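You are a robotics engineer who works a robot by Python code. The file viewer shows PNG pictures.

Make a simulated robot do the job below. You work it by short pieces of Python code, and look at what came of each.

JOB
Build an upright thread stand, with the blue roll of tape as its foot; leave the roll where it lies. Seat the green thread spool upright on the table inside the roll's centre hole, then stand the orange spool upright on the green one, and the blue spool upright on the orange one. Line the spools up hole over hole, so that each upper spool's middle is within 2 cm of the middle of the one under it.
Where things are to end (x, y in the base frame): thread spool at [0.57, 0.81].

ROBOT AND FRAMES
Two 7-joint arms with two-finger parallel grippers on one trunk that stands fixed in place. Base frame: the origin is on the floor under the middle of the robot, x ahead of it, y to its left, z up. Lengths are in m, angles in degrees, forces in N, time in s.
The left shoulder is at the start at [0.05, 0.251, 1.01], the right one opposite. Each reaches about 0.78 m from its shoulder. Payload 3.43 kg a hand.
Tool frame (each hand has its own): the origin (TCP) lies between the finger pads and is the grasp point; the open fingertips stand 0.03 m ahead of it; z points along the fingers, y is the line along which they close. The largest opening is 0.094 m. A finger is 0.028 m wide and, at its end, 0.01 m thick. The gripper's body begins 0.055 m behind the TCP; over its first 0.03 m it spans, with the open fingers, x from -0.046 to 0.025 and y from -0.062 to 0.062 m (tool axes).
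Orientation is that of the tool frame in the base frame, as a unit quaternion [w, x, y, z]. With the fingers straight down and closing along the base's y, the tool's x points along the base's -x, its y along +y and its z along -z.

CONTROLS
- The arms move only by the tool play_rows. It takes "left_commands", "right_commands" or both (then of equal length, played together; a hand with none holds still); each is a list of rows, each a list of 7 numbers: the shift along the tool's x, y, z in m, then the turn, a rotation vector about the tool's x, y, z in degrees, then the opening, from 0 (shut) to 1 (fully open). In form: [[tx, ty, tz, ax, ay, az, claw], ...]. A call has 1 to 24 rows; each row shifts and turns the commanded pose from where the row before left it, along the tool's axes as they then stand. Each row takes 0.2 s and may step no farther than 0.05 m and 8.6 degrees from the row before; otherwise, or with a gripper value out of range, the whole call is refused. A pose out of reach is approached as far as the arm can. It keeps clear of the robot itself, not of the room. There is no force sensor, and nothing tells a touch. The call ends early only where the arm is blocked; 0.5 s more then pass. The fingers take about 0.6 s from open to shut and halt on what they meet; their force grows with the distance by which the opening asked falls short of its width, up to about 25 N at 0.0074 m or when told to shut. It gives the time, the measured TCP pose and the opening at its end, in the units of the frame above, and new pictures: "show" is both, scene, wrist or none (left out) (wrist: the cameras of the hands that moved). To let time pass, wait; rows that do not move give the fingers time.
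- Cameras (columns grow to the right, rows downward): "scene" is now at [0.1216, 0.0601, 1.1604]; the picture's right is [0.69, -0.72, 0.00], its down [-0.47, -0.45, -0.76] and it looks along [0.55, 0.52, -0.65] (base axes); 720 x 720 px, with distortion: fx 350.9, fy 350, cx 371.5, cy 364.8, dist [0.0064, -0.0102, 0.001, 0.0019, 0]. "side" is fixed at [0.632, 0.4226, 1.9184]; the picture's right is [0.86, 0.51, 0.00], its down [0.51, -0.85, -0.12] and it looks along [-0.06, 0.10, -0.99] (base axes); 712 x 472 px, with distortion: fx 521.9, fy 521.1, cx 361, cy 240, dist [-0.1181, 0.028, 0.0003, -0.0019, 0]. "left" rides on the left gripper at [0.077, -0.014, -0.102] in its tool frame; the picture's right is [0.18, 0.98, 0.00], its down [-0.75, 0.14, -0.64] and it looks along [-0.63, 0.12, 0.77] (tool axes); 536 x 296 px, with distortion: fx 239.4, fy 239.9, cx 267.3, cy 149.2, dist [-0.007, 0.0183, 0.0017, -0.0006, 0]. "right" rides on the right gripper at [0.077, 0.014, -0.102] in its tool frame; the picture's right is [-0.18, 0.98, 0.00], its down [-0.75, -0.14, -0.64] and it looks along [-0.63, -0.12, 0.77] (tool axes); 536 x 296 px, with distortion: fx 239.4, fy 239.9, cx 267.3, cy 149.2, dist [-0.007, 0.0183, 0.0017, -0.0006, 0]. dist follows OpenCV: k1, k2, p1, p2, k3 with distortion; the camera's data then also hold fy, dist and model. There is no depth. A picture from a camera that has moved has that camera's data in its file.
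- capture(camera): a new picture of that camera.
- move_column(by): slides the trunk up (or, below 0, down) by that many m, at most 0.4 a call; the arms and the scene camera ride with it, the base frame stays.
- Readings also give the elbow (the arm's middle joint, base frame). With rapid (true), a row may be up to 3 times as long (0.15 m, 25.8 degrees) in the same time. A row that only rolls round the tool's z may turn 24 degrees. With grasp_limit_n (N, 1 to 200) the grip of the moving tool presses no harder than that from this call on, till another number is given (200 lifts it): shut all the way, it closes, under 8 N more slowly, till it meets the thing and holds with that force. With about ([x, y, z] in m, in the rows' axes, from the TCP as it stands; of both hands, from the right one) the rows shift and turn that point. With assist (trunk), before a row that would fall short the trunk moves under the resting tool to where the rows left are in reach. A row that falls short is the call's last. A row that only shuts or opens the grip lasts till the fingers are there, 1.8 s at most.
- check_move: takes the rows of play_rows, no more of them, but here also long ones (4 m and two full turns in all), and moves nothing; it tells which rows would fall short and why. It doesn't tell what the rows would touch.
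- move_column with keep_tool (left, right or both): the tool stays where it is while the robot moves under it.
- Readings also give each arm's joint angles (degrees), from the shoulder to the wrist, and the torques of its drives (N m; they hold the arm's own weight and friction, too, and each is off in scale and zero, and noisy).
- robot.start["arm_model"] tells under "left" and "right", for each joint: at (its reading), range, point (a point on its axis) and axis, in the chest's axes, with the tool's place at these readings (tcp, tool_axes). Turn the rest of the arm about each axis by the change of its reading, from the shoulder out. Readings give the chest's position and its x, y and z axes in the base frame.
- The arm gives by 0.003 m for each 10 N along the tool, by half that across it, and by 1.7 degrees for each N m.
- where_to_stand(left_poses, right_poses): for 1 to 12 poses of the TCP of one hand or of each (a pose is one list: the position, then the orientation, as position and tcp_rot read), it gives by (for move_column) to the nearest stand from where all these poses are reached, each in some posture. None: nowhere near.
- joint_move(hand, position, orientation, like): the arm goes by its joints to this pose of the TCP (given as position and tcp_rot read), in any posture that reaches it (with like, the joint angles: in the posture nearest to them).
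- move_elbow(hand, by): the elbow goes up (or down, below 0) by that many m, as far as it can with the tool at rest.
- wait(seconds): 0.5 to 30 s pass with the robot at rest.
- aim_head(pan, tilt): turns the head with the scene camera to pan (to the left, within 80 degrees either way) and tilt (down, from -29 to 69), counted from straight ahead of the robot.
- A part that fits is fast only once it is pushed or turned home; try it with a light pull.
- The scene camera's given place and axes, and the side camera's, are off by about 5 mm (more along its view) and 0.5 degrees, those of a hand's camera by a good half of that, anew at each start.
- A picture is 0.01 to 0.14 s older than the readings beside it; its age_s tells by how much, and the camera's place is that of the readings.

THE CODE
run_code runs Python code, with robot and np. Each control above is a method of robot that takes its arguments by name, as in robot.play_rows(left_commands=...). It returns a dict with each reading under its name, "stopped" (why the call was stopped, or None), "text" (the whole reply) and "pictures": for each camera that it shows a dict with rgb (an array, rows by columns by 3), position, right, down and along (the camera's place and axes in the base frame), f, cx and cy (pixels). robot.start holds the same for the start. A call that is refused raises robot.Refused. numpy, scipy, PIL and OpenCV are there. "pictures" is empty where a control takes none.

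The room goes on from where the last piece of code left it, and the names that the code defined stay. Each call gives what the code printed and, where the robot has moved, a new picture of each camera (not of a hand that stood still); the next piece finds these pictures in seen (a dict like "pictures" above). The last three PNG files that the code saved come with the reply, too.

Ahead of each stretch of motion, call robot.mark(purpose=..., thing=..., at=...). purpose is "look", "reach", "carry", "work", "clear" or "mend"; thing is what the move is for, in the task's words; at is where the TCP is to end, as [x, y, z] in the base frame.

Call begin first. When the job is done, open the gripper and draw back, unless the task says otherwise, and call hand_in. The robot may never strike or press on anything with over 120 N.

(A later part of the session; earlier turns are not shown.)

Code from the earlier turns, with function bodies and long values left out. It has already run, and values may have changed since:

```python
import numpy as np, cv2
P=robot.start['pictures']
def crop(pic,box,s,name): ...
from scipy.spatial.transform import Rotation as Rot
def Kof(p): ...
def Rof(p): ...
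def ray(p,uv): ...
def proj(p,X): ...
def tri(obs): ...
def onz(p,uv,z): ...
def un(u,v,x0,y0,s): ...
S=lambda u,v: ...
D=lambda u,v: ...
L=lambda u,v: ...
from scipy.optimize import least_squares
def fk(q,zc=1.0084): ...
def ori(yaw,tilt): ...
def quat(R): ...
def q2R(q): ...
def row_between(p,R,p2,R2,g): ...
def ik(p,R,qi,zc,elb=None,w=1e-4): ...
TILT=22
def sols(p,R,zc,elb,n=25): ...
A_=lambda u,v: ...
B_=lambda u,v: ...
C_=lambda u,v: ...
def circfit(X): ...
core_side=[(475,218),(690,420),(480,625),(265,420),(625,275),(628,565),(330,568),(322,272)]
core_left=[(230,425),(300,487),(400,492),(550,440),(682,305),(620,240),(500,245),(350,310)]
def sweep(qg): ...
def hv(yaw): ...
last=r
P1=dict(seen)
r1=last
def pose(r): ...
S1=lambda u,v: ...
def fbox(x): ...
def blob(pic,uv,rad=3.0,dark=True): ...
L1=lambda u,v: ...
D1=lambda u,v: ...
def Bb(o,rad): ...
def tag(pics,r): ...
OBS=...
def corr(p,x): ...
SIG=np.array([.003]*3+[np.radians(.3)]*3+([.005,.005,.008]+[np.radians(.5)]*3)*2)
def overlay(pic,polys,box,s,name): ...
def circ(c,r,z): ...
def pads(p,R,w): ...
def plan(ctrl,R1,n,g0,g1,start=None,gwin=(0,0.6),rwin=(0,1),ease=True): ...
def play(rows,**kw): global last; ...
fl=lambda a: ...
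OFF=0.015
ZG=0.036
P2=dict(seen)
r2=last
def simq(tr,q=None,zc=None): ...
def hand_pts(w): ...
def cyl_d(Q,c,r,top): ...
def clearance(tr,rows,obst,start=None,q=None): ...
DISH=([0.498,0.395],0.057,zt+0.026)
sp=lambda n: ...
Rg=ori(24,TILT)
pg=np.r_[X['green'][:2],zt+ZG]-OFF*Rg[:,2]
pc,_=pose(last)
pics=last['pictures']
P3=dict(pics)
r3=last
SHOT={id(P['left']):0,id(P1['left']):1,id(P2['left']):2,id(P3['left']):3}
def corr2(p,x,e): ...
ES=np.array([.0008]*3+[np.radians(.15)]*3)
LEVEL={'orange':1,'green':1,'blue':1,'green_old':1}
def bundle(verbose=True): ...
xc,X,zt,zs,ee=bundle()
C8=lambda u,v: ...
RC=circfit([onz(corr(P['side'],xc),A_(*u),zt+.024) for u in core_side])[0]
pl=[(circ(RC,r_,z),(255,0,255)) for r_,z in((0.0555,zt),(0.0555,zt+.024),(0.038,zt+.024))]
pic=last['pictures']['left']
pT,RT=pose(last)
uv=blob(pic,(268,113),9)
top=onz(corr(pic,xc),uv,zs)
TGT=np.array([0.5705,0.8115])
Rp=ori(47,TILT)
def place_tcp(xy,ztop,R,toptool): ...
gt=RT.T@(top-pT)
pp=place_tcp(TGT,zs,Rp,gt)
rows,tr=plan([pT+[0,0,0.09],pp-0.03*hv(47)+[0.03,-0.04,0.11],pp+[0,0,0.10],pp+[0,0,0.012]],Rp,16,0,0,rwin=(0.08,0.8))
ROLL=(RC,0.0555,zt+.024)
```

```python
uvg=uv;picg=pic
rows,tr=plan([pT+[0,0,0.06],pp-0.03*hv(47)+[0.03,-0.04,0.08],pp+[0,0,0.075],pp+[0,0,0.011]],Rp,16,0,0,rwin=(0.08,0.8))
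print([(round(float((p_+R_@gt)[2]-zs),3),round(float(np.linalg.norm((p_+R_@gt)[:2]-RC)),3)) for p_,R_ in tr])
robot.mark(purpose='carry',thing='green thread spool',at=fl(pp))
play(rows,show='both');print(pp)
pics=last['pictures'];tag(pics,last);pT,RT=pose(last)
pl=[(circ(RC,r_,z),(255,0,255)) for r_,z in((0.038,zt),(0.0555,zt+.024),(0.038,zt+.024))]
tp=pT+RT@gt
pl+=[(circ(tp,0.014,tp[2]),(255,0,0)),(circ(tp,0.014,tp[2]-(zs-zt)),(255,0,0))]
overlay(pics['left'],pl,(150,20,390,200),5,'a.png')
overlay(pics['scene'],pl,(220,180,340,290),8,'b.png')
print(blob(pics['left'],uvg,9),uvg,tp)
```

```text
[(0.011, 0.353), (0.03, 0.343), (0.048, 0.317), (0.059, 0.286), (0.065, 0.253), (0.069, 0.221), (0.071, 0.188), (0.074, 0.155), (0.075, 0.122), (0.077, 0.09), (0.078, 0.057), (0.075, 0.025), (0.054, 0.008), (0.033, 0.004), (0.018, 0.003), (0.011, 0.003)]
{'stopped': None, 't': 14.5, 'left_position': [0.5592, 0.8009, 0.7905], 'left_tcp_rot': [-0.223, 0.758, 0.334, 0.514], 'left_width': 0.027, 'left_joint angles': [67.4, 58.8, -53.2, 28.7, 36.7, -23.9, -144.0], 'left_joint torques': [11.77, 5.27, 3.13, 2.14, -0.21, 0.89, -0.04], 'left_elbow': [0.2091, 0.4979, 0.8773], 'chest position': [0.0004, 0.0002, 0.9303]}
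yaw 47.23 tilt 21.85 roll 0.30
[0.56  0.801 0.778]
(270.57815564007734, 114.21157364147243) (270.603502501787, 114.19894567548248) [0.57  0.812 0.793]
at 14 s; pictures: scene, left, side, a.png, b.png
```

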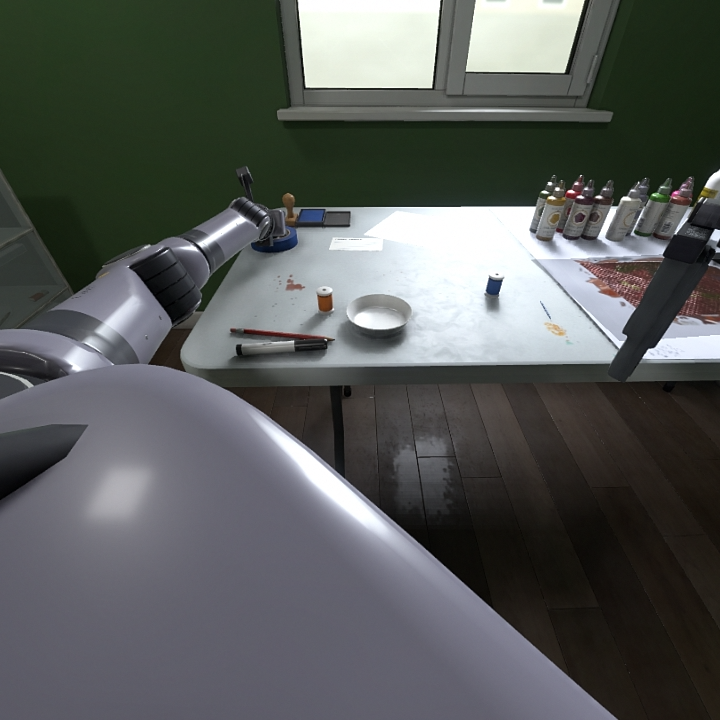

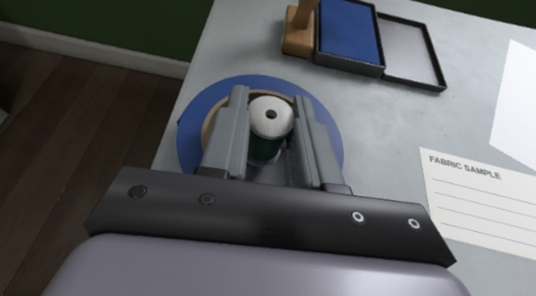

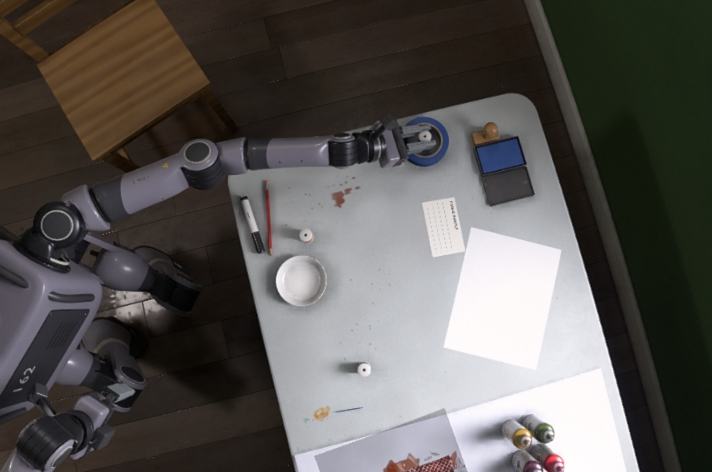

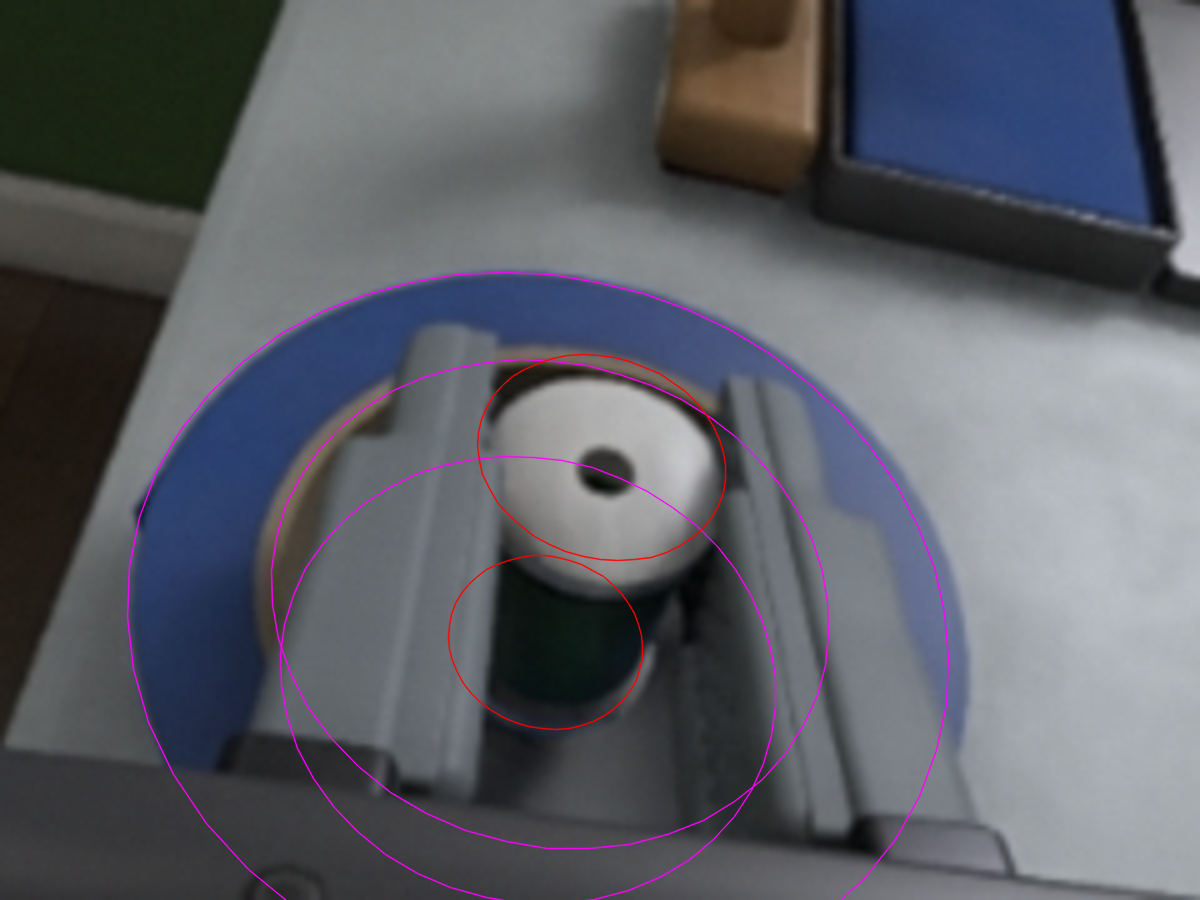

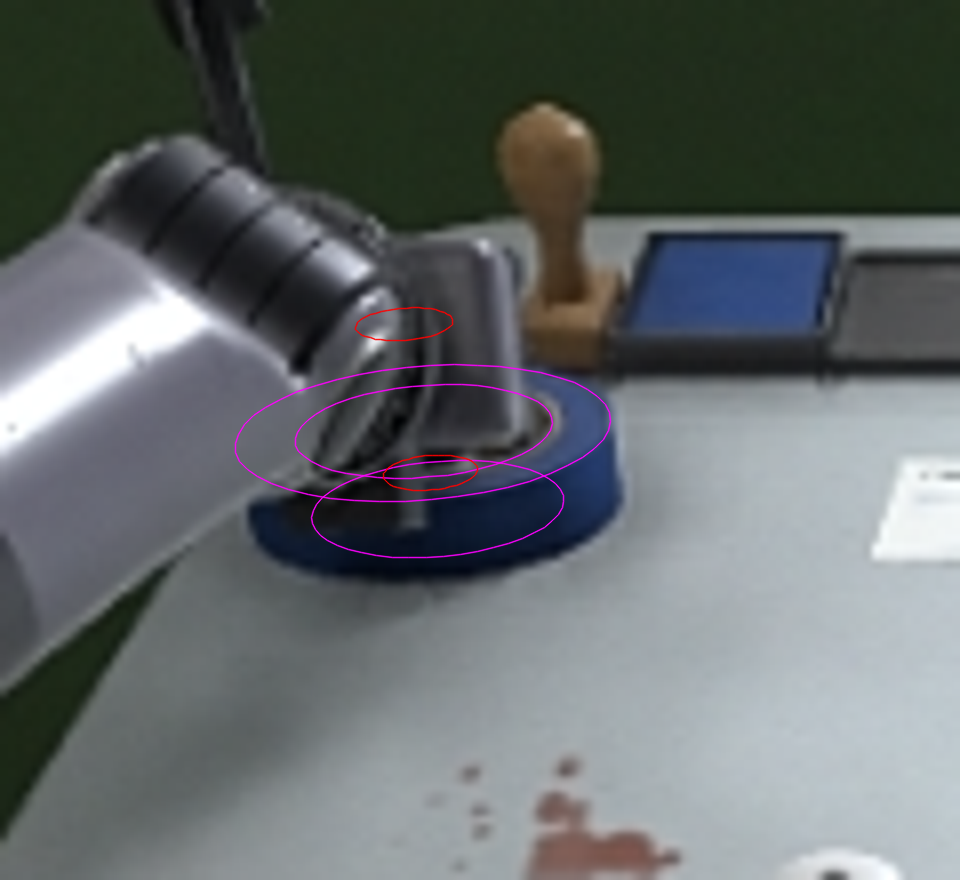

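```python
for pic_,r_ in ((P['left'],robot.start),(P1['left'],r1),(P2['left'],r2),(P3['left'],r3),(pics['left'],last)):
    a,b=pose(r_);print(fl(b.T@(pic_['position']-a)),fl(b.T@pic_['along']))
P4=dict(pics);r4=last
def shift_rows(d,fr,g,R=None):
    R=pose(last)[1] if R is None else R
    return [fl(R.T@np.array(d)*f)+[0,0,0,g] for f in fr]
robot.mark(purpose='carry',thing='green thread spool',at=fl(pp))
play(shift_rows([0,0,-0.0128],(0.45,0.33,0.22),0),show='wrist');
pic=last['pictures']['left'];pic['cam']='left';print(blob(pic,uvg,9),uvg)
crop(pic,(150,20,390,200),5,'a.png')
```

```text
[0.0781, -0.0144, -0.1025] [-0.6311, 0.1173, 0.7668]
[0.0779, -0.0152, -0.1007] [-0.6299, 0.1182, 0.7676]
[0.0784, -0.0148, -0.1014] [-0.6293, 0.1181, 0.7681]
[0.077, -0.0145, -0.1026] [-0.632, 0.1169, 0.7661]
[0.0753, -0.0145, -0.1012] [-0.6302, 0.1182, 0.7673]
{'stopped': None, 't': 15.5, 'left_position': [0.5577, 0.7992, 0.7795], 'left_tcp_rot': [-0.222, 0.757, 0.332, 0.517], 'left_width': 0.027, 'left_joint angles': [65.9, 58.6, -53.1, 28.7, 35.2, -22.7, -141.5], 'left_joint torques': [9.08, 5.25, 2.44, 2.4, -0.1, 0.31, 0.12], 'left_elbow': [0.2085, 0.4981, 0.8744], 'chest position': [0.0002, -0.0001, 0.9303]}
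yaw 46.92 tilt 21.52 roll 0.41
(270.5670885911785, 114.19254412699237) (270.603502501787, 114.19894567548248)
at 15 s; pictures: scene, left, side, a.png
```

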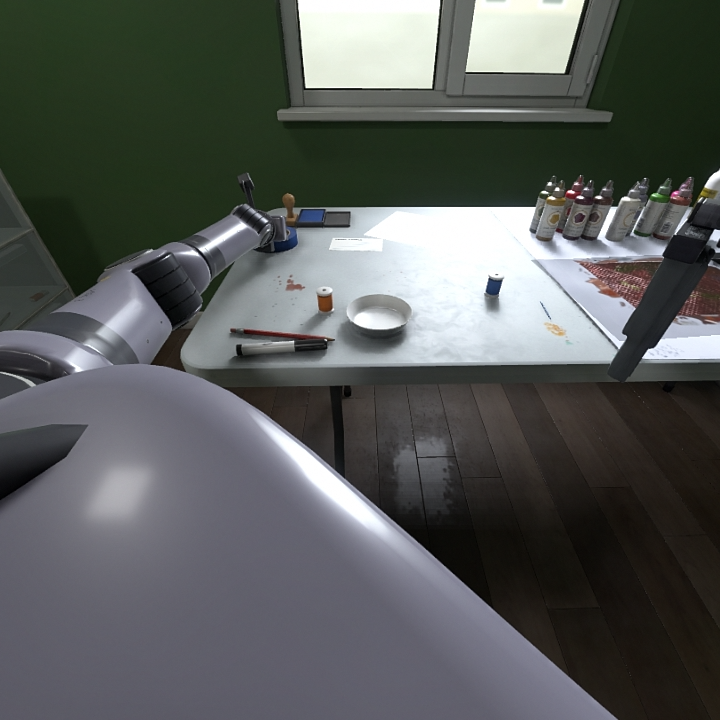

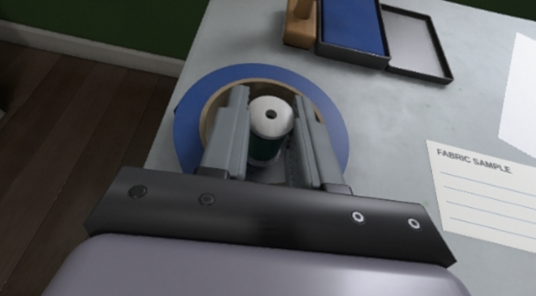

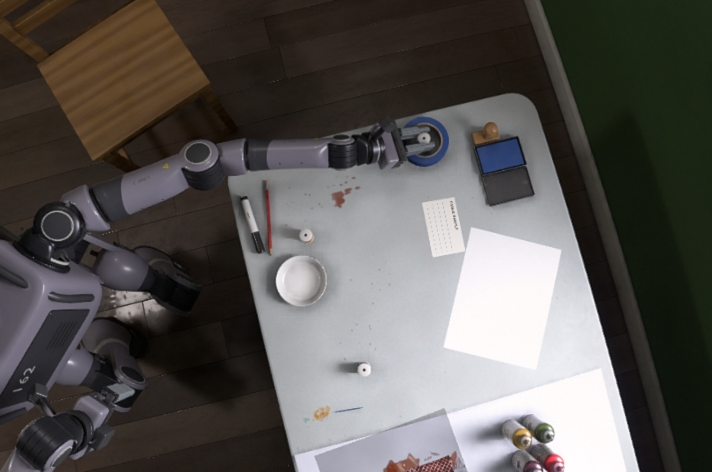

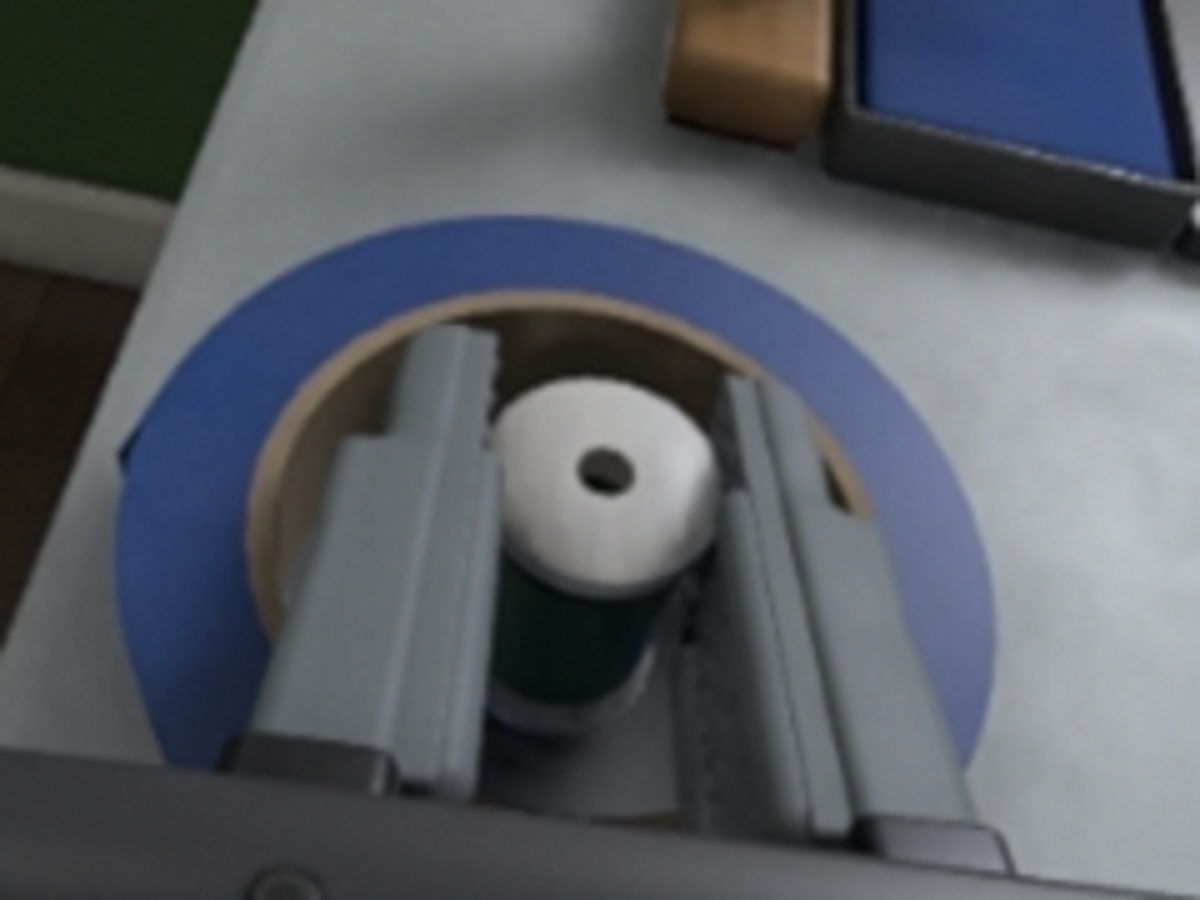

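```python
robot.mark(purpose='clear',thing='green thread spool',at=fl(pose(last)[0]))
play([[0,0,0,0,0,0,0.44]],show='wrist');
pic=last['pictures']['left'];pic['cam']='left';P5={'left':pic};r5=last
uv5=blob(pic,uvg,9);print(uv5,uvg,fl(onz(corr(pic,xc),uv5,zs)))
crop(pic,(150,20,390,200),5,'a.png')
def ring_d(Q,c,ri,ro,top):
    d=np.linalg.norm(Q[:,:2]-np.array(c)[:2],axis=1);a=np.maximum(d-ro,ri-d);b=Q[:,2]-top
    return np.where((a>0)&(b>0),np.hypot(a,b),np.maximum(a,b)).min()
GP=onz(corr(pic,xc),uv5,zs)
pT,RT=pose(last)
for yaw in (15,30):
    Ro=ori(yaw,TILT);po=np.r_[X['orange'][:2],zt+ZG]-OFF*Ro[:,2]
    rows,tr=plan([pT-0.025*hv(47)+[0,0,0.06],pT-0.12*hv(47)+[0,-0.02,0.08],po-0.06*hv(yaw)+[0,0.02,0.095],po-0.025*hv(yaw)+[0,0,0.04],po],Ro,17,0.44,0.53,gwin=(0.2,0.4),rwin=(0.15,0.8))
    clearance(tr,rows,dict(dish=DISH,orange=sp('orange'),green=(GP,0.0145,zs)))
    print([round(float(ring_d(p_+hand_pts(0.042)@R_.T,RC,0.038,0.056,zt+.024)),3) for p_,R_ in tr[:5]])
    print(robot.check_move(left_commands=rows)['text'])
```

```text
{'stopped': None, 't': 16.2, 'left_position': [0.5587, 0.799, 0.7786], 'left_tcp_rot': [-0.223, 0.758, 0.332, 0.515], 'left_width': 0.0418, 'left_joint angles': [66.0, 58.5, -53.2, 28.6, 35.4, -22.7, -142.0], 'left_joint torques': [9.22, 5.3, 2.27, 1.6, 0.19, -0.01, 0.11], 'left_elbow': [0.2085, 0.4981, 0.8744], 'chest position': [0.0002, -0.0001, 0.9303]}
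yaw 47.07 tilt 21.71 roll 0.22
(270.05671688789846, 114.58774585795949) (270.603502501787, 114.19894567548248) [0.5694, 0.8092, 0.7812]
[0.556 0.796 0.789] elb [0.197 0.505 0.874] [  65.   61.  -53.   35.   33.  -26. -138.] {'dish': (0.233, 0.178), 'orange': (0.194, 0.119), 'green': (0.005, 0.15)}
[0.548 0.787 0.808] elb [0.176 0.517 0.879] [  63.   66.  -52.   44.   32.  -31. -134.] {'dish': (0.228, 0.188), 'orange': (0.186, 0.129), 'green': (0.008, 0.168)}
[0.533 0.768 0.832] elb [0.146 0.531 0.889] [  60.   73.  -51.   58.   31.  -38. -128.] {'dish': (0.217, 0.196), 'orange': (0.172, 0.139), 'green': (0.035, 0.2)}
[0.515 0.744 0.846] elb [0.111 0.542 0.904] [  56.   80.  -52.   70.   33.  -40. -124.] {'dish': (0.203, 0.199), 'orange': (0.153, 0.144), 'green': (0.063, 0.233)}
[0.496 0.717 0.852] elb [0.079 0.548 0.924] [  53.   88.  -53.   82.   34.  -39. -119.] {'dish': (0.187, 0.2), 'orange': (0.134, 0.147), 'green': (0.092, 0.265)}
[0.479 0.688 0.857] elb [0.052 0.549 0.944] [  51.   94.  -54.   91.   34.  -38. -113.] {'dish': (0.174, 0.201), 'orange': (0.12, 0.151), 'green': (0.12, 0.295)}
[0.463 0.658 0.86 ] elb [0.03  0.547 0.961] [  51.  100.  -56.  100.   33.  -37. -109.] {'dish': (0.16, 0.204), 'orange': (0.106, 0.159), 'green': (0.149, 0.324)}
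[0.448 0.628 0.863] elb [0.01  0.543 0.976] [  51.  105.  -58.  107.   32.  -36. -105.] {'dish': (0.146, 0.208), 'orange': (0.094, 0.168), 'green': (0.179, 0.352)}
[0.434 0.597 0.866] elb [-0.007  0.538  0.987] [  52.  109.  -60.  115.   31.  -35. -103.] {'dish': (0.137, 0.213), 'orange': (0.091, 0.18), 'green': (0.209, 0.38)}
[0.42  0.567 0.867] elb [-0.022  0.533  0.996] [  53.  112.  -62.  121.   29.  -34. -101.] {'dish': (0.125, 0.22), 'orange': (0.074, 0.193), 'green': (0.24, 0.406)}
[0.408 0.535 0.867] elb [-0.035  0.528  1.001] [ 55. 115. -63. 127.  28. -34. -99.] {'dish': (0.106, 0.226), 'orange': (0.063, 0.206), 'green': (0.271, 0.432)}
[0.398 0.503 0.863] elb [-0.043  0.525  1.002] [ 56. 117. -65. 133.  25. -34. -97.] {'dish': (0.089, 0.229), 'orange': (0.058, 0.215), 'green': (0.3, 0.454)}
[0.403 0.481 0.843] elb [-0.029  0.533  0.988] [ 58. 113. -69. 135.  18. -38. -94.] {'dish': (0.062, 0.211), 'orange': (0.041, 0.203), 'green': (0.312, 0.458)}
[0.419 0.479 0.817] elb [-0.006  0.541  0.972] [ 58. 107. -74. 132.  12. -40. -90.] {'dish': (0.033, 0.184), 'orange': (0.016, 0.178), 'green': (0.302, 0.443)}
[0.43  0.48  0.798] elb [0.01  0.545 0.961] [ 58. 103. -76. 130.   7. -40. -87.] {'dish': (0.015, 0.164), 'orange': (0.01, 0.159), 'green': (0.295, 0.431)}
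[0.438 0.482 0.785] elb [0.02  0.547 0.954] [ 58. 101. -78. 127.   4. -40. -85.] {'dish': (0.009, 0.152), 'orange': (0.01, 0.147), 'green': (0.29, 0.423)}
[0.442 0.483 0.779] elb [0.025 0.548 0.951] [ 57. 100. -79. 126.   3. -40. -85.] {'dish': (0.008, 0.145), 'orange': (0.01, 0.141), 'green': (0.288, 0.419)}
[0.007, 0.022, 0.046, 0.061, 0.079]
every row is in reach
[0.555 0.795 0.789] elb [0.196 0.505 0.874] [  65.   61.  -53.   35.   33.  -26. -138.] {'dish': (0.233, 0.179), 'orange': (0.194, 0.119), 'green': (0.005, 0.15)}
[0.548 0.786 0.809] elb [0.175 0.517 0.879] [  63.   66.  -52.   45.   32.  -31. -134.] {'dish': (0.228, 0.189), 'orange': (0.186, 0.13), 'green': (0.008, 0.169)}
[0.533 0.767 0.833] elb [0.145 0.531 0.89 ] [  60.   73.  -51.   58.   31.  -38. -128.] {'dish': (0.216, 0.196), 'orange': (0.172, 0.139), 'green': (0.036, 0.202)}
[0.514 0.742 0.847] elb [0.112 0.542 0.904] [  56.   80.  -51.   71.   31.  -42. -122.] {'dish': (0.201, 0.196), 'orange': (0.152, 0.141), 'green': (0.065, 0.235)}
[0.495 0.714 0.853] elb [0.082 0.547 0.921] [  53.   87.  -52.   83.   31.  -44. -115.] {'dish': (0.183, 0.192), 'orange': (0.131, 0.14), 'green': (0.095, 0.268)}
[0.479 0.684 0.857] elb [0.059 0.549 0.938] [  51.   93.  -54.   93.   30.  -46. -109.] {'dish': (0.167, 0.189), 'orange': (0.115, 0.141), 'green': (0.125, 0.299)}
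[0.464 0.653 0.86 ] elb [0.041 0.548 0.952] [  51.   97.  -55.  102.   29.  -47. -105.] {'dish': (0.152, 0.187), 'orange': (0.101, 0.146), 'green': (0.155, 0.329)}
[0.451 0.622 0.863] elb [0.027 0.547 0.964] [  51.  101.  -56.  110.   28.  -50. -101.] {'dish': (0.137, 0.188), 'orange': (0.088, 0.153), 'green': (0.185, 0.36)}
[0.438 0.59  0.865] elb [0.015 0.544 0.972] [ 51. 104. -56. 117.  28. -52. -98.] {'dish': (0.125, 0.191), 'orange': (0.085, 0.165), 'green': (0.216, 0.39)}
[0.425 0.558 0.867] elb [0.007 0.542 0.978] [ 52. 105. -57. 124.  27. -55. -95.] {'dish': (0.118, 0.196), 'orange': (0.073, 0.178), 'green': (0.247, 0.42)}
[0.414 0.525 0.868] elb [0.002 0.541 0.981] [ 53. 107. -57. 131.  26. -58. -93.] {'dish': (0.102, 0.202), 'orange': (0.062, 0.194), 'green': (0.278, 0.449)}
[0.405 0.492 0.864] elb [0.004 0.542 0.979] [ 53. 106. -57. 137.  25. -63. -91.] {'dish': (0.085, 0.206), 'orange': (0.058, 0.208), 'green': (0.308, 0.476)}
[0.407 0.468 0.845] elb [0.024 0.546 0.965] [ 51. 101. -58. 139.  20. -68. -88.] {'dish': (0.059, 0.193), 'orange': (0.043, 0.204), 'green': (0.323, 0.487)}
[0.422 0.47  0.818] elb [0.042 0.549 0.951] [ 49.  97. -61. 136.  14. -67. -86.] {'dish': (0.031, 0.165), 'orange': (0.017, 0.178), 'green': (0.31, 0.471)}
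[0.433 0.474 0.798] elb [0.053 0.549 0.94 ] [ 47.  94. -63. 132.  10. -66. -84.] {'dish': (0.013, 0.145), 'orange': (0.01, 0.159), 'green': (0.3, 0.458)}
[0.44  0.478 0.785] elb [0.059 0.549 0.933] [ 46.  93. -64. 130.   7. -65. -83.] {'dish': (0.007, 0.132), 'orange': (0.01, 0.147), 'green': (0.294, 0.449)}
[0.443 0.48  0.779] elb [0.063 0.549 0.93 ] [ 46.  92. -64. 129.   6. -65. -83.] {'dish': (0.003, 0.125), 'orange': (0.01, 0.141), 'green': (0.291, 0.444)}
[0.007, 0.023, 0.047, 0.062, 0.081]
every row is in reach
at 16 s; pictures: scene, left, side, a.png
```

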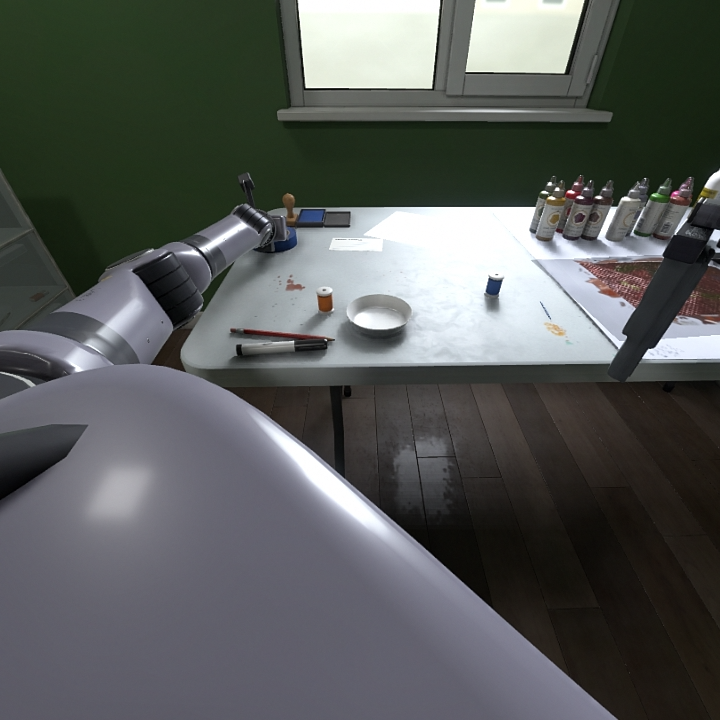

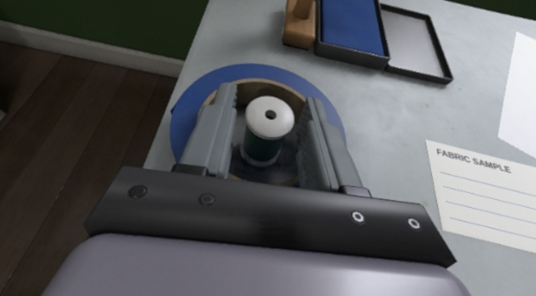

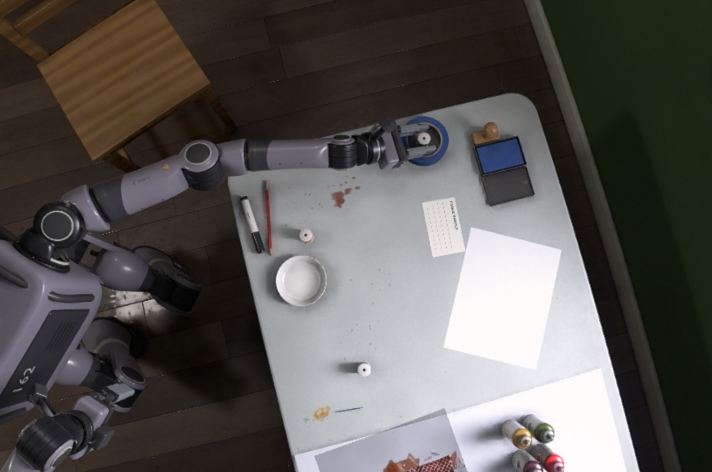

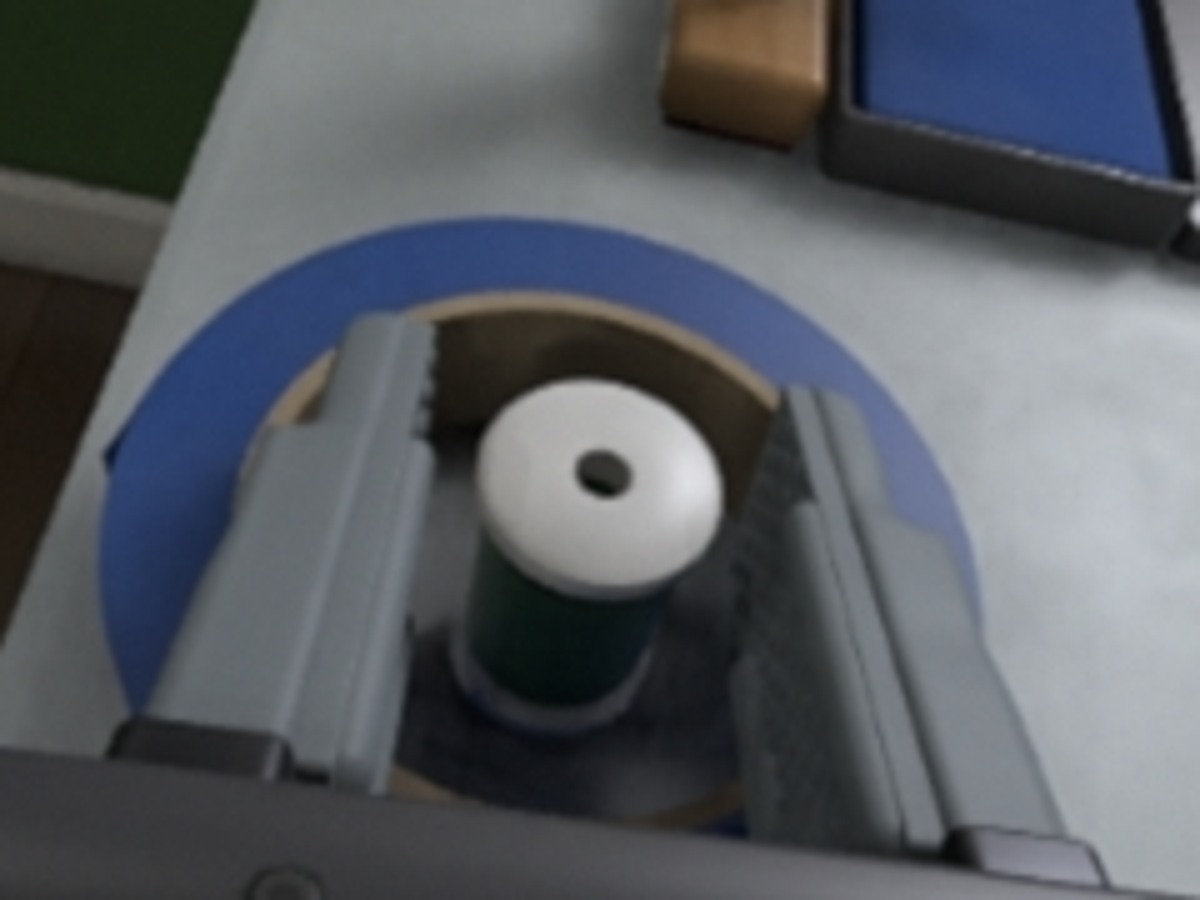

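```python
sd=seen['side'];sd['cam']='side';P5['side']=sd
uvs=blob(sd,(425,138),2.5);print('green by side',uvs,fl(onz(corr(sd,xc),uvs,zs)))
print('orange',blob(sd,(305,234.5),2.5))
for z in (0.758,0.762,0.766):
    print('dish',z,circfit([onz(corr(D(*u)[0],xc),D(*u)[1],z) for u in [(184,763),(388,763),(286,662),(286,865)]]),circfit([onz(corr(S(*u)[0],xc),S(*u)[1],z) for u in [(472,553),(716,555),(595,480),(595,633)]]))
dc,dr,_=circfit([onz(corr(D(*u)[0],xc),D(*u)[1],0.762) for u in [(184,763),(388,763),(286,662),(286,865)]])
DISH=(dc,dr+0.001,0.763)
for yaw in (-10,0,10,20):
    Ro=ori(yaw,TILT);po=np.r_[X['orange'][:2],zt+0.037]-0.018*Ro[:,2]
    print(yaw,[round(float(cyl_d(po+hand_pts(w)@Ro.T,*DISH)),4) for w in (0.044,0.05)])
```

```text
green by side (423.5787878787879, 137.95353535353536) [0.57, 0.8093, 0.7812]
orange (305.21066263759985, 234.6248650982085)
dish 0.758 (array([0.498, 0.396]), np.float64(0.05629745814619572), np.float64(0.0001726286002465549)) (array([0.499, 0.397]), np.float64(0.05649738817424851), np.float64(0.0003521892987650016))
dish 0.762 (array([0.498, 0.396]), np.float64(0.056102358771300515), np.float64(0.00017203035419616902)) (array([0.495, 0.394]), np.float64(0.05593376184330027), np.float64(0.0003486758060409281))
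dish 0.766 (array([0.498, 0.396]), np.float64(0.055907259396402065), np.float64(0.00017143210814359044)) (array([0.491, 0.39 ]), np.float64(0.0553701355123478), np.float64(0.00034516231332095554))
-10 [0.013, 0.0112]
0 [0.0116, 0.0096]
10 [0.011, 0.0081]
20 [0.0105, 0.0079]
at 16 s; pictures: none, as the robot has not moved
```

```python
yaw=16
Ro=ori(yaw,TILT);po=np.r_[X['orange'][:2],zt+0.036]-0.017*Ro[:,2]
pT,RT=pose(last)
up=pT+[0,0,0.022]-0.003*hv(47)
rows0,tr0=plan([up],RT,2,0.44,0.44,ease=False)
rows0=[fl(RT.T@(up-pT)*f)+[0,0,0,0.44] for f in (0.35,0.65)]
rows1,tr1=plan([up-0.015*hv(47)+[0,0,0.04],pT-0.12*hv(47)+[0,-0.02,0.08],po-0.055*hv(yaw)+[0,0.01,0.095],po-0.025*hv(yaw)+[0,0,0.045],po],Ro,15,0.44,0.5,start=(up,RT),gwin=(0.2,0.4),rwin=(0.15,0.75))
# keep the pace up at the join
rows=rows0+rows1
print(np.linalg.norm(np.array(rows)[:,:3],axis=1))
clearance(tr1,rows1,dict(dish=DISH,orange=sp('orange'),green=(GP,0.0145,zs)))
print(robot.check_move(left_commands=rows)['text'])
robot.mark(purpose='reach',thing='orange spool',at=fl(po))
play(rows,show='both');print(po)
pics=last['pictures'];tag(pics,last);pT,RT=pose(last)
pl=[(circ(X['orange'],0.014,z),(255,0,255)) for z in(zt,zs)]+pads(pT,RT,last['left_width'])
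overlay(pics['left'],pl,(170,50,370,190),6,'a.png')
uv=blob(pics['left'],proj(corr(pics['left'],xc),X['orange'])[0],9);top=onz(corr(pics['left'],xc),uv,zs);print(uv,fl(top),fl(RT.T@(top-pT)))
```

```text
[0.008 0.014 0.013 0.025 0.038 0.038 0.038 0.038 0.038 0.038 0.038 0.038 0.037 0.034 0.026 0.017 0.009]
[0.553 0.793 0.812] elb [0.187 0.511 0.881] [  66.   64.  -53.   40.   34.  -30. -139.] {'dish': (0.234, 0.189), 'orange': (0.194, 0.131), 'green': (0.008, 0.163)}
[0.542 0.779 0.831] elb [0.162 0.524 0.887] [  63.   69.  -52.   51.   32.  -35. -133.] {'dish': (0.226, 0.198), 'orange': (0.184, 0.14), 'green': (0.028, 0.187)}
[0.521 0.751 0.846] elb [0.124 0.538 0.899] [  58.   78.  -52.   67.   31.  -41. -124.] {'dish': (0.207, 0.197), 'orange': (0.161, 0.142), 'green': (0.057, 0.225)}
[0.499 0.72  0.853] elb [0.085 0.547 0.92 ] [  54.   86.  -53.   80.   33.  -41. -119.] {'dish': (0.188, 0.198), 'orange': (0.137, 0.144), 'green': (0.088, 0.261)}
[0.48  0.687 0.857] elb [0.054 0.549 0.942] [  52.   94.  -55.   91.   34.  -40. -113.] {'dish': (0.173, 0.199), 'orange': (0.119, 0.149), 'green': (0.12, 0.295)}
[0.463 0.653 0.861] elb [0.029 0.547 0.961] [  51.  100.  -57.  101.   33.  -38. -108.] {'dish': (0.157, 0.202), 'orange': (0.103, 0.158), 'green': (0.153, 0.328)}
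[0.447 0.618 0.864] elb [0.008 0.543 0.977] [  52.  105.  -59.  109.   32.  -37. -105.] {'dish': (0.142, 0.207), 'orange': (0.092, 0.169), 'green': (0.187, 0.359)}
[0.432 0.583 0.867] elb [-0.011  0.537  0.989] [  53.  110.  -61.  117.   31.  -35. -103.] {'dish': (0.133, 0.214), 'orange': (0.084, 0.183), 'green': (0.222, 0.39)}
[0.417 0.547 0.868] elb [-0.026  0.532  0.997] [  54.  113.  -62.  124.   29.  -34. -101.] {'dish': (0.113, 0.221), 'orange': (0.066, 0.198), 'green': (0.257, 0.419)}
[0.404 0.511 0.867] elb [-0.038  0.527  1.002] [ 56. 116. -64. 131.  27. -34. -99.] {'dish': (0.095, 0.228), 'orange': (0.061, 0.212), 'green': (0.293, 0.446)}
[0.399 0.477 0.854] elb [-0.031  0.531  0.992] [ 57. 113. -66. 137.  22. -40. -95.] {'dish': (0.073, 0.22), 'orange': (0.053, 0.213), 'green': (0.32, 0.468)}
[0.416 0.477 0.824] elb [-0.007  0.54   0.974] [ 57. 108. -72. 134.  13. -42. -91.] {'dish': (0.04, 0.189), 'orange': (0.023, 0.184), 'green': (0.308, 0.45)}
[0.428 0.479 0.802] elb [0.009 0.545 0.963] [ 57. 104. -75. 131.   8. -42. -87.] {'dish': (0.018, 0.167), 'orange': (0.009, 0.163), 'green': (0.298, 0.436)}
[0.436 0.481 0.787] elb [0.02  0.547 0.955] [ 57. 101. -77. 128.   4. -42. -85.] {'dish': (0.01, 0.153), 'orange': (0.009, 0.149), 'green': (0.293, 0.427)}
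[0.44  0.482 0.779] elb [0.026 0.548 0.952] [ 56. 100. -78. 127.   3. -42. -84.] {'dish': (0.009, 0.146), 'orange': (0.009, 0.143), 'green': (0.29, 0.422)}
every row is in reach
{'stopped': None, 't': 20.1, 'left_position': [0.4395, 0.4836, 0.7788], 'left_tcp_rot': [-0.077, 0.822, 0.116, 0.553], 'left_width': 0.0468, 'left_joint angles': [56.7, 100.1, -77.8, 126.9, 3.3, -41.9, -84.5], 'left_joint torques': [3.98, 5.2, 5.96, 0.5, -0.72, -0.04, 0.07], 'left_elbow': [0.0247, 0.5501, 0.95], 'chest position': [-0.0007, 0.0001, 0.9283]}
yaw 15.96 tilt 22.15 roll 0.10
[0.44  0.482 0.779]
(271.03295685984074, 112.57193112386595) [0.4552, 0.4865, 0.7812] [0.0082, 0.0015, 0.0138]
at 20 s; pictures: scene, left, side, a.png
```

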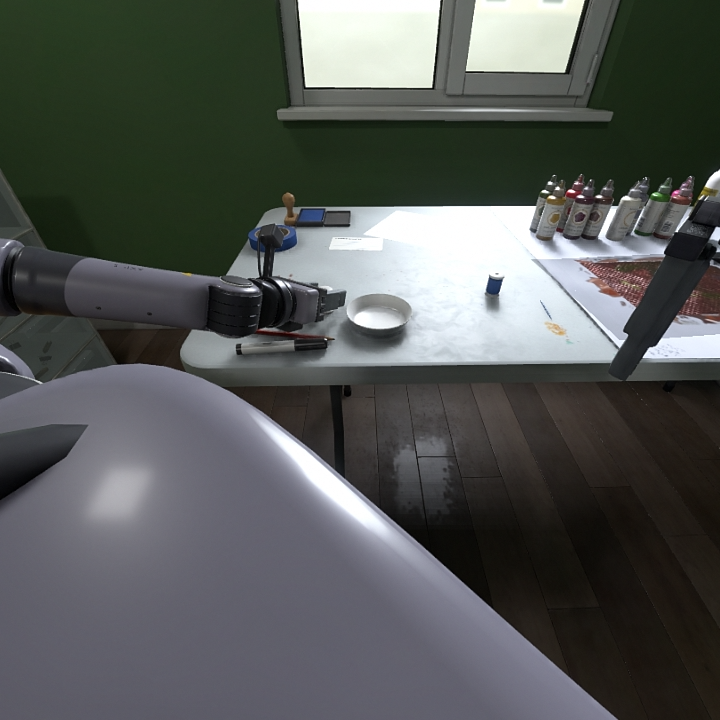

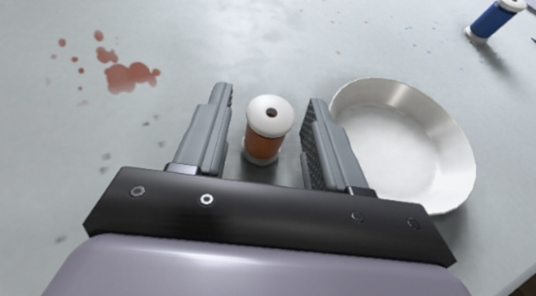

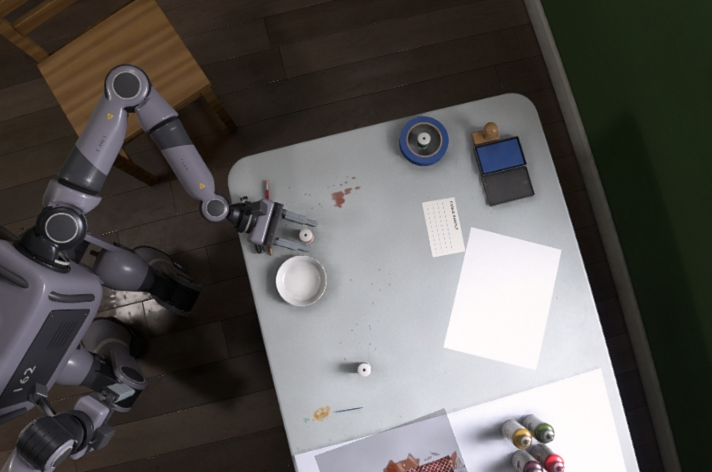

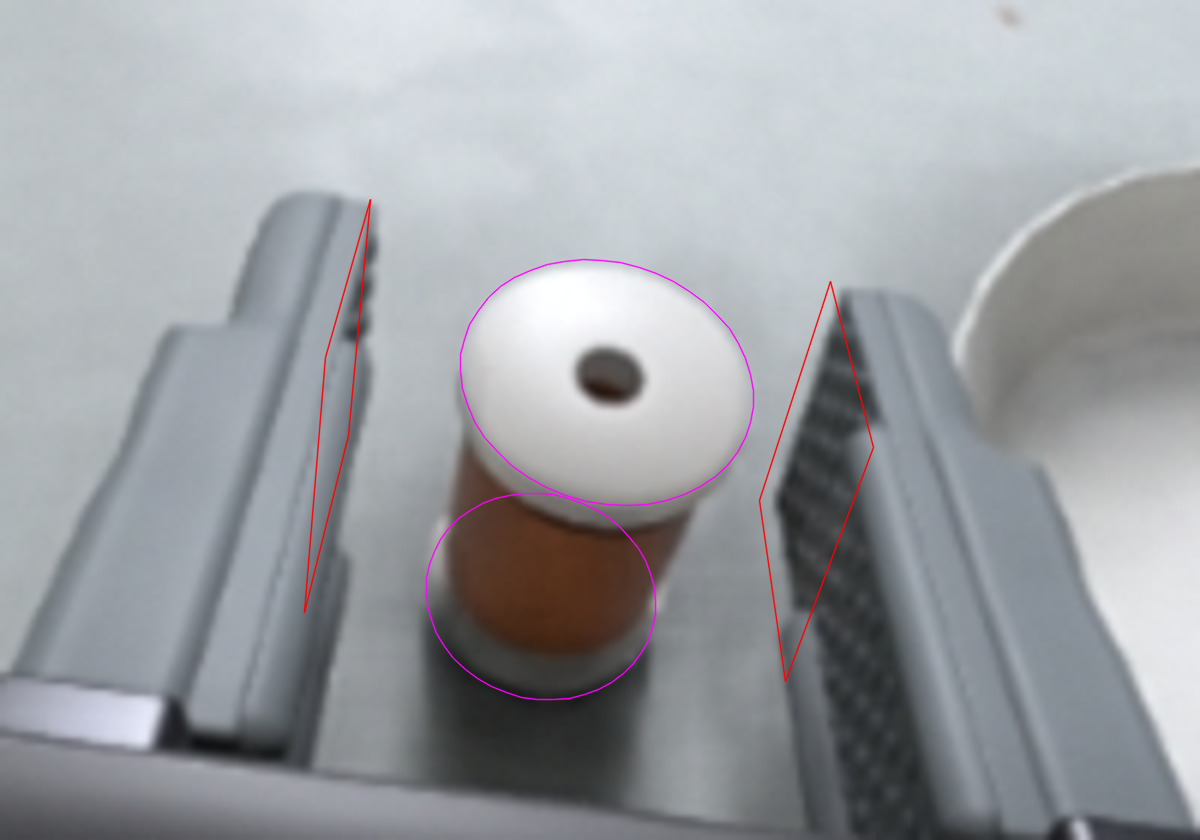

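```python
sd=seen['side'];sd['cam']='side';print('green side',blob(sd,uvs,2.5),uvs)
H=zs-zt
robot.mark(purpose='reach',thing='orange spool',at=fl(pT))
play([[0,0,0,0,0,0,0]],grasp_limit_n=14,show='wrist');
pic=last['pictures']['left'];pic['cam']='left';pT,RT=pose(last)
uvo=blob(pic,uv,9);pc_=corr(pic,xc);top=onz(pc_,uvo,zs);top_cam=Rof(pc_)@(top-pc_['position']);up_cam=Rof(pc_)@np.array([0,0,1.])
gt=RT.T@(top-pT);print(uvo,fl(top),fl(gt),'pick z',pT[2],pc_['position'])
crop(pic,(200,70,340,190),5,'a.png')
STK=np.array([0.5697,0.8093])
pp=place_tcp(STK,zs+H,Rp,gt);print(pp)
assert 0.025<last['left_width']<0.029
rows,tr=plan([pT+[0,0,0.07],pp-0.10*hv(47)+[0,-0.03,0.05],pp-0.005*hv(47)+[0,0,0.05],pp+[0,0,0.011]],Rp,15,0,0,rwin=(0.12,0.8))
print([(round(float((p_+R_@gt)[2]-H-zs),3),round(float(np.linalg.norm((p_+R_@gt)[:2]-STK)),3)) for p_,R_ in tr])
clearance(tr,[[0]*6+[0.3]]*len(tr),dict(dish=DISH,green=(STK,0.0145,zs)))
c=robot.check_move(left_commands=rows)['text'];print(c)
```

```text
green side (423.59351145038175, 137.956106870229) (423.5787878787879, 137.95353535353536)
{'stopped': None, 't': 21.5, 'left_position': [0.4396, 0.4837, 0.7793], 'left_tcp_rot': [-0.076, 0.822, 0.116, 0.553], 'left_width': 0.0272, 'left_joint angles': [56.7, 100.1, -77.7, 126.9, 3.5, -41.8, -84.6], 'left_joint torques': [4.18, 5.72, 6.24, 0.7, -0.64, -0.09, -0.01], 'left_elbow': [0.0247, 0.5501, 0.95], 'chest position': [-0.0006, 0.0001, 0.9283]}
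yaw 15.86 tilt 22.17 roll 0.19
(270.81344320889593, 112.8213115567911) [0.4547, 0.4856, 0.7812] [0.0074, 0.0023, 0.0132] pick z 0.7793 [0.372 0.477 0.889]
[0.558 0.8   0.823]
[(-0.033, 0.343), (-0.012, 0.336), (0.012, 0.315), (0.027, 0.285), (0.035, 0.252), (0.039, 0.219), (0.043, 0.186), (0.046, 0.153), (0.048, 0.12), (0.05, 0.087), (0.05, 0.054), (0.044, 0.026), (0.031, 0.008), (0.018, 0.001), (0.011, 0.0)]
[0.44  0.484 0.79 ] elb [0.02  0.547 0.953] [ 57. 101. -76. 127.   7. -41. -87.] {'dish': (0.021, 0.152), 'green': (0.296, 0.423)}
[0.441 0.491 0.811] elb [0.013 0.546 0.959] [ 58. 103. -72. 127.  14. -40. -93.] {'dish': (0.035, 0.163), 'green': (0.292, 0.421)}
[0.446 0.512 0.836] elb [0.009 0.544 0.963] [ 58. 104. -67. 124.  23. -40. -99.] {'dish': (0.066, 0.176), 'green': (0.274, 0.412)}
[0.453 0.54  0.85 ] elb [0.012 0.545 0.962] [  58.  103.  -64.  120.   28.  -41. -103.] {'dish': (0.096, 0.182), 'green': (0.249, 0.397)}
[0.46  0.571 0.859] elb [0.018 0.546 0.959] [  58.  102.  -62.  115.   31.  -41. -107.] {'dish': (0.11, 0.186), 'green': (0.221, 0.377)}
[0.468 0.603 0.863] elb [0.027 0.547 0.954] [  58.  100.  -61.  108.   33.  -42. -109.] {'dish': (0.126, 0.189), 'green': (0.192, 0.356)}
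[0.476 0.635 0.866] elb [0.04  0.549 0.947] [  58.   97.  -59.  102.   34.  -43. -112.] {'dish': (0.144, 0.192), 'green': (0.164, 0.334)}
[0.486 0.666 0.869] elb [0.056 0.549 0.937] [  58.   93.  -58.   94.   35.  -44. -116.] {'dish': (0.165, 0.197), 'green': (0.138, 0.31)}
[0.497 0.697 0.871] elb [0.077 0.548 0.926] [  60.   89.  -56.   86.   36.  -45. -120.] {'dish': (0.183, 0.202), 'green': (0.113, 0.286)}
[0.511 0.727 0.873] elb [0.103 0.544 0.913] [  62.   83.  -55.   76.   35.  -45. -125.] {'dish': (0.203, 0.208), 'green': (0.092, 0.261)}
[0.527 0.755 0.873] elb [0.136 0.535 0.903] [  66.   76.  -54.   64.   34.  -44. -131.] {'dish': (0.224, 0.214), 'green': (0.074, 0.234)}
[0.543 0.779 0.867] elb [0.166 0.524 0.898] [  70.   69.  -53.   51.   36.  -39. -139.] {'dish': (0.242, 0.216), 'green': (0.061, 0.208)}
[0.553 0.793 0.855] elb [0.189 0.513 0.897] [  72.   65.  -53.   40.   37.  -35. -145.] {'dish': (0.25, 0.208), 'green': (0.048, 0.187)}
[0.557 0.799 0.842] elb [0.199 0.507 0.894] [  73.   62.  -54.   35.   38.  -32. -148.] {'dish': (0.25, 0.201), 'green': (0.035, 0.174)}
[0.558 0.8   0.834] elb [0.202 0.505 0.892] [  72.   62.  -54.   34.   38.  -30. -148.] {'dish': (0.249, 0.197), 'green': (0.028, 0.168)}
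every row is in reach
at 22 s; pictures: scene, left, side, a.png
```

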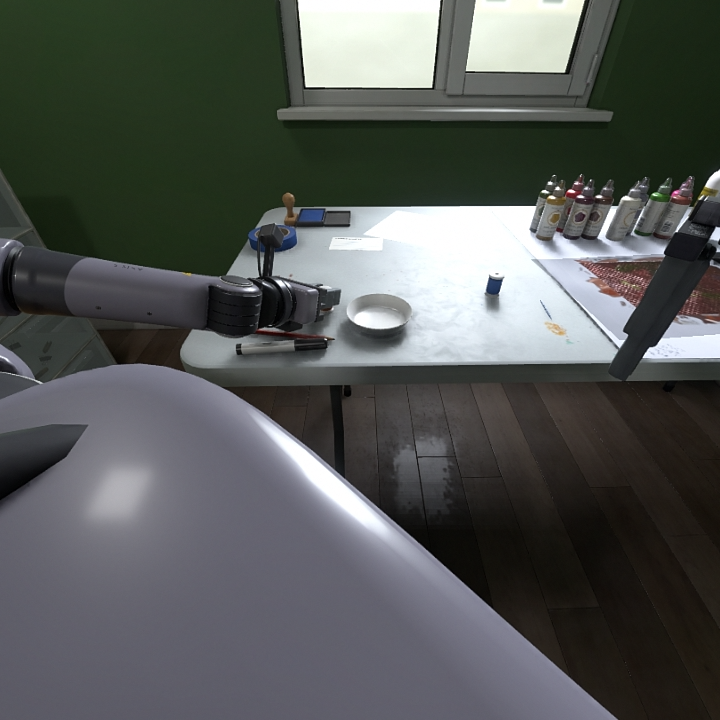

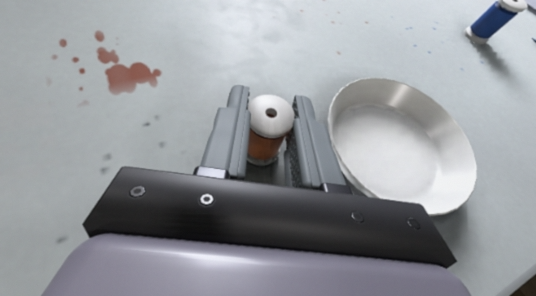

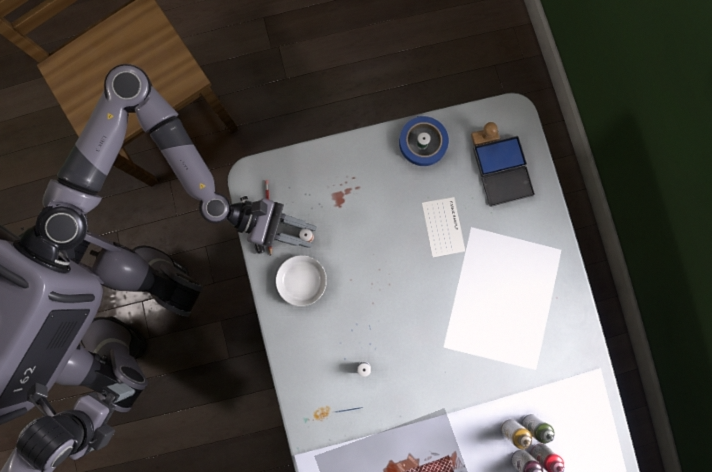

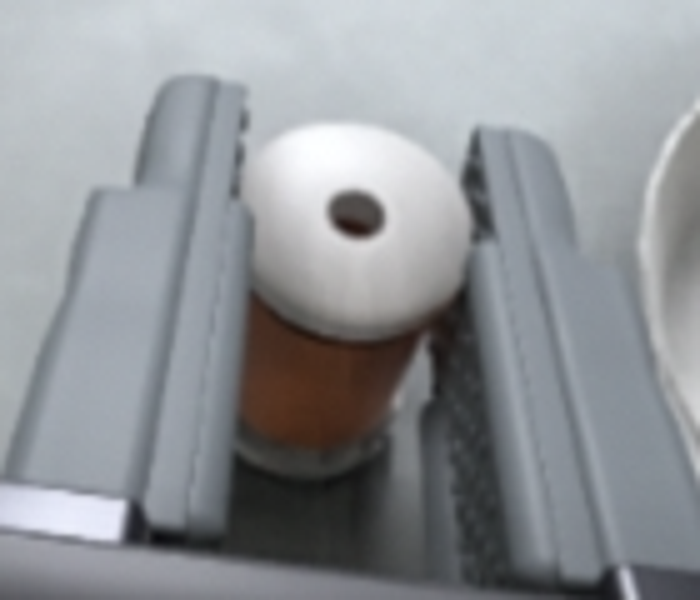

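```python
robot.mark(purpose='carry',thing='orange spool',at=fl(pp))
play(rows,show='both');print(pp)
pics=last['pictures'];tag(pics,last);pT,RT=pose(last)
def held(pic):
    c=corr(pic,xc);return c['position']+Rof(c).T@top_cam,Rof(c).T@up_cam
def report(pics,uvh,zl):
    pT,RT=pose(last);tp,ax=held(pics['left'])
    print('slip',np.array(blob(pics['left'],uvh,9))-uvh,'top by cam',fl(tp),'by tcp',fl(pT+RT@gt),'axis',fl(ax))
    sd=robot.capture(camera='side')['pictures']['side'];sd['cam']='side'
    u=blob(sd,proj(corr(sd,xc),tp)[0],2.5);print('by side',u,fl(onz(corr(sd,xc),u,tp[2])))
    pl=[(circ(STK,0.014,zl),(255,0,255)),(circ(tp,0.014,tp[2]),(255,0,0)),(circ(tp-ax*H,0.014,tp[2]-H),(255,0,0))]
    overlay(pics['left'],pl,(200,80,340,200),7,'a.png');crop(pics['left'],(200,80,340,200),7,'b.png')
    overlay(sd,pl,(385,105,465,180),10,'c.png')
    return tp,ax,sd,u
tp,ax,sd,u=report(pics,uvo,zs)
```

```text
{'stopped': None, 't': 24.9, 'left_position': [0.5552, 0.7979, 0.8359], 'left_tcp_rot': [-0.225, 0.761, 0.33, 0.512], 'left_width': 0.0268, 'left_joint angles': [69.4, 62.4, -50.1, 36.2, 36.3, -31.2, -146.8], 'left_joint torques': [10.83, 4.89, 3.67, 2.88, -0.41, 0.84, 0.06], 'left_elbow': [0.1948, 0.5081, 0.8907], 'chest position': [-0.0001, -0.0006, 0.9317]}
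yaw 47.17 tilt 22.02 roll -0.26
[0.558 0.8   0.823]
slip [-0.077 -0.314] top by cam [0.567, 0.8079, 0.8386] by tcp [0.5671, 0.8074, 0.8378] axis [0.0025, -0.0077, 1.0]
by side (425.3976723759332, 129.22002635046113) [0.5668, 0.8087, 0.8386]
at 25 s; pictures: scene, left, side, a.png, b.png, c.png
```

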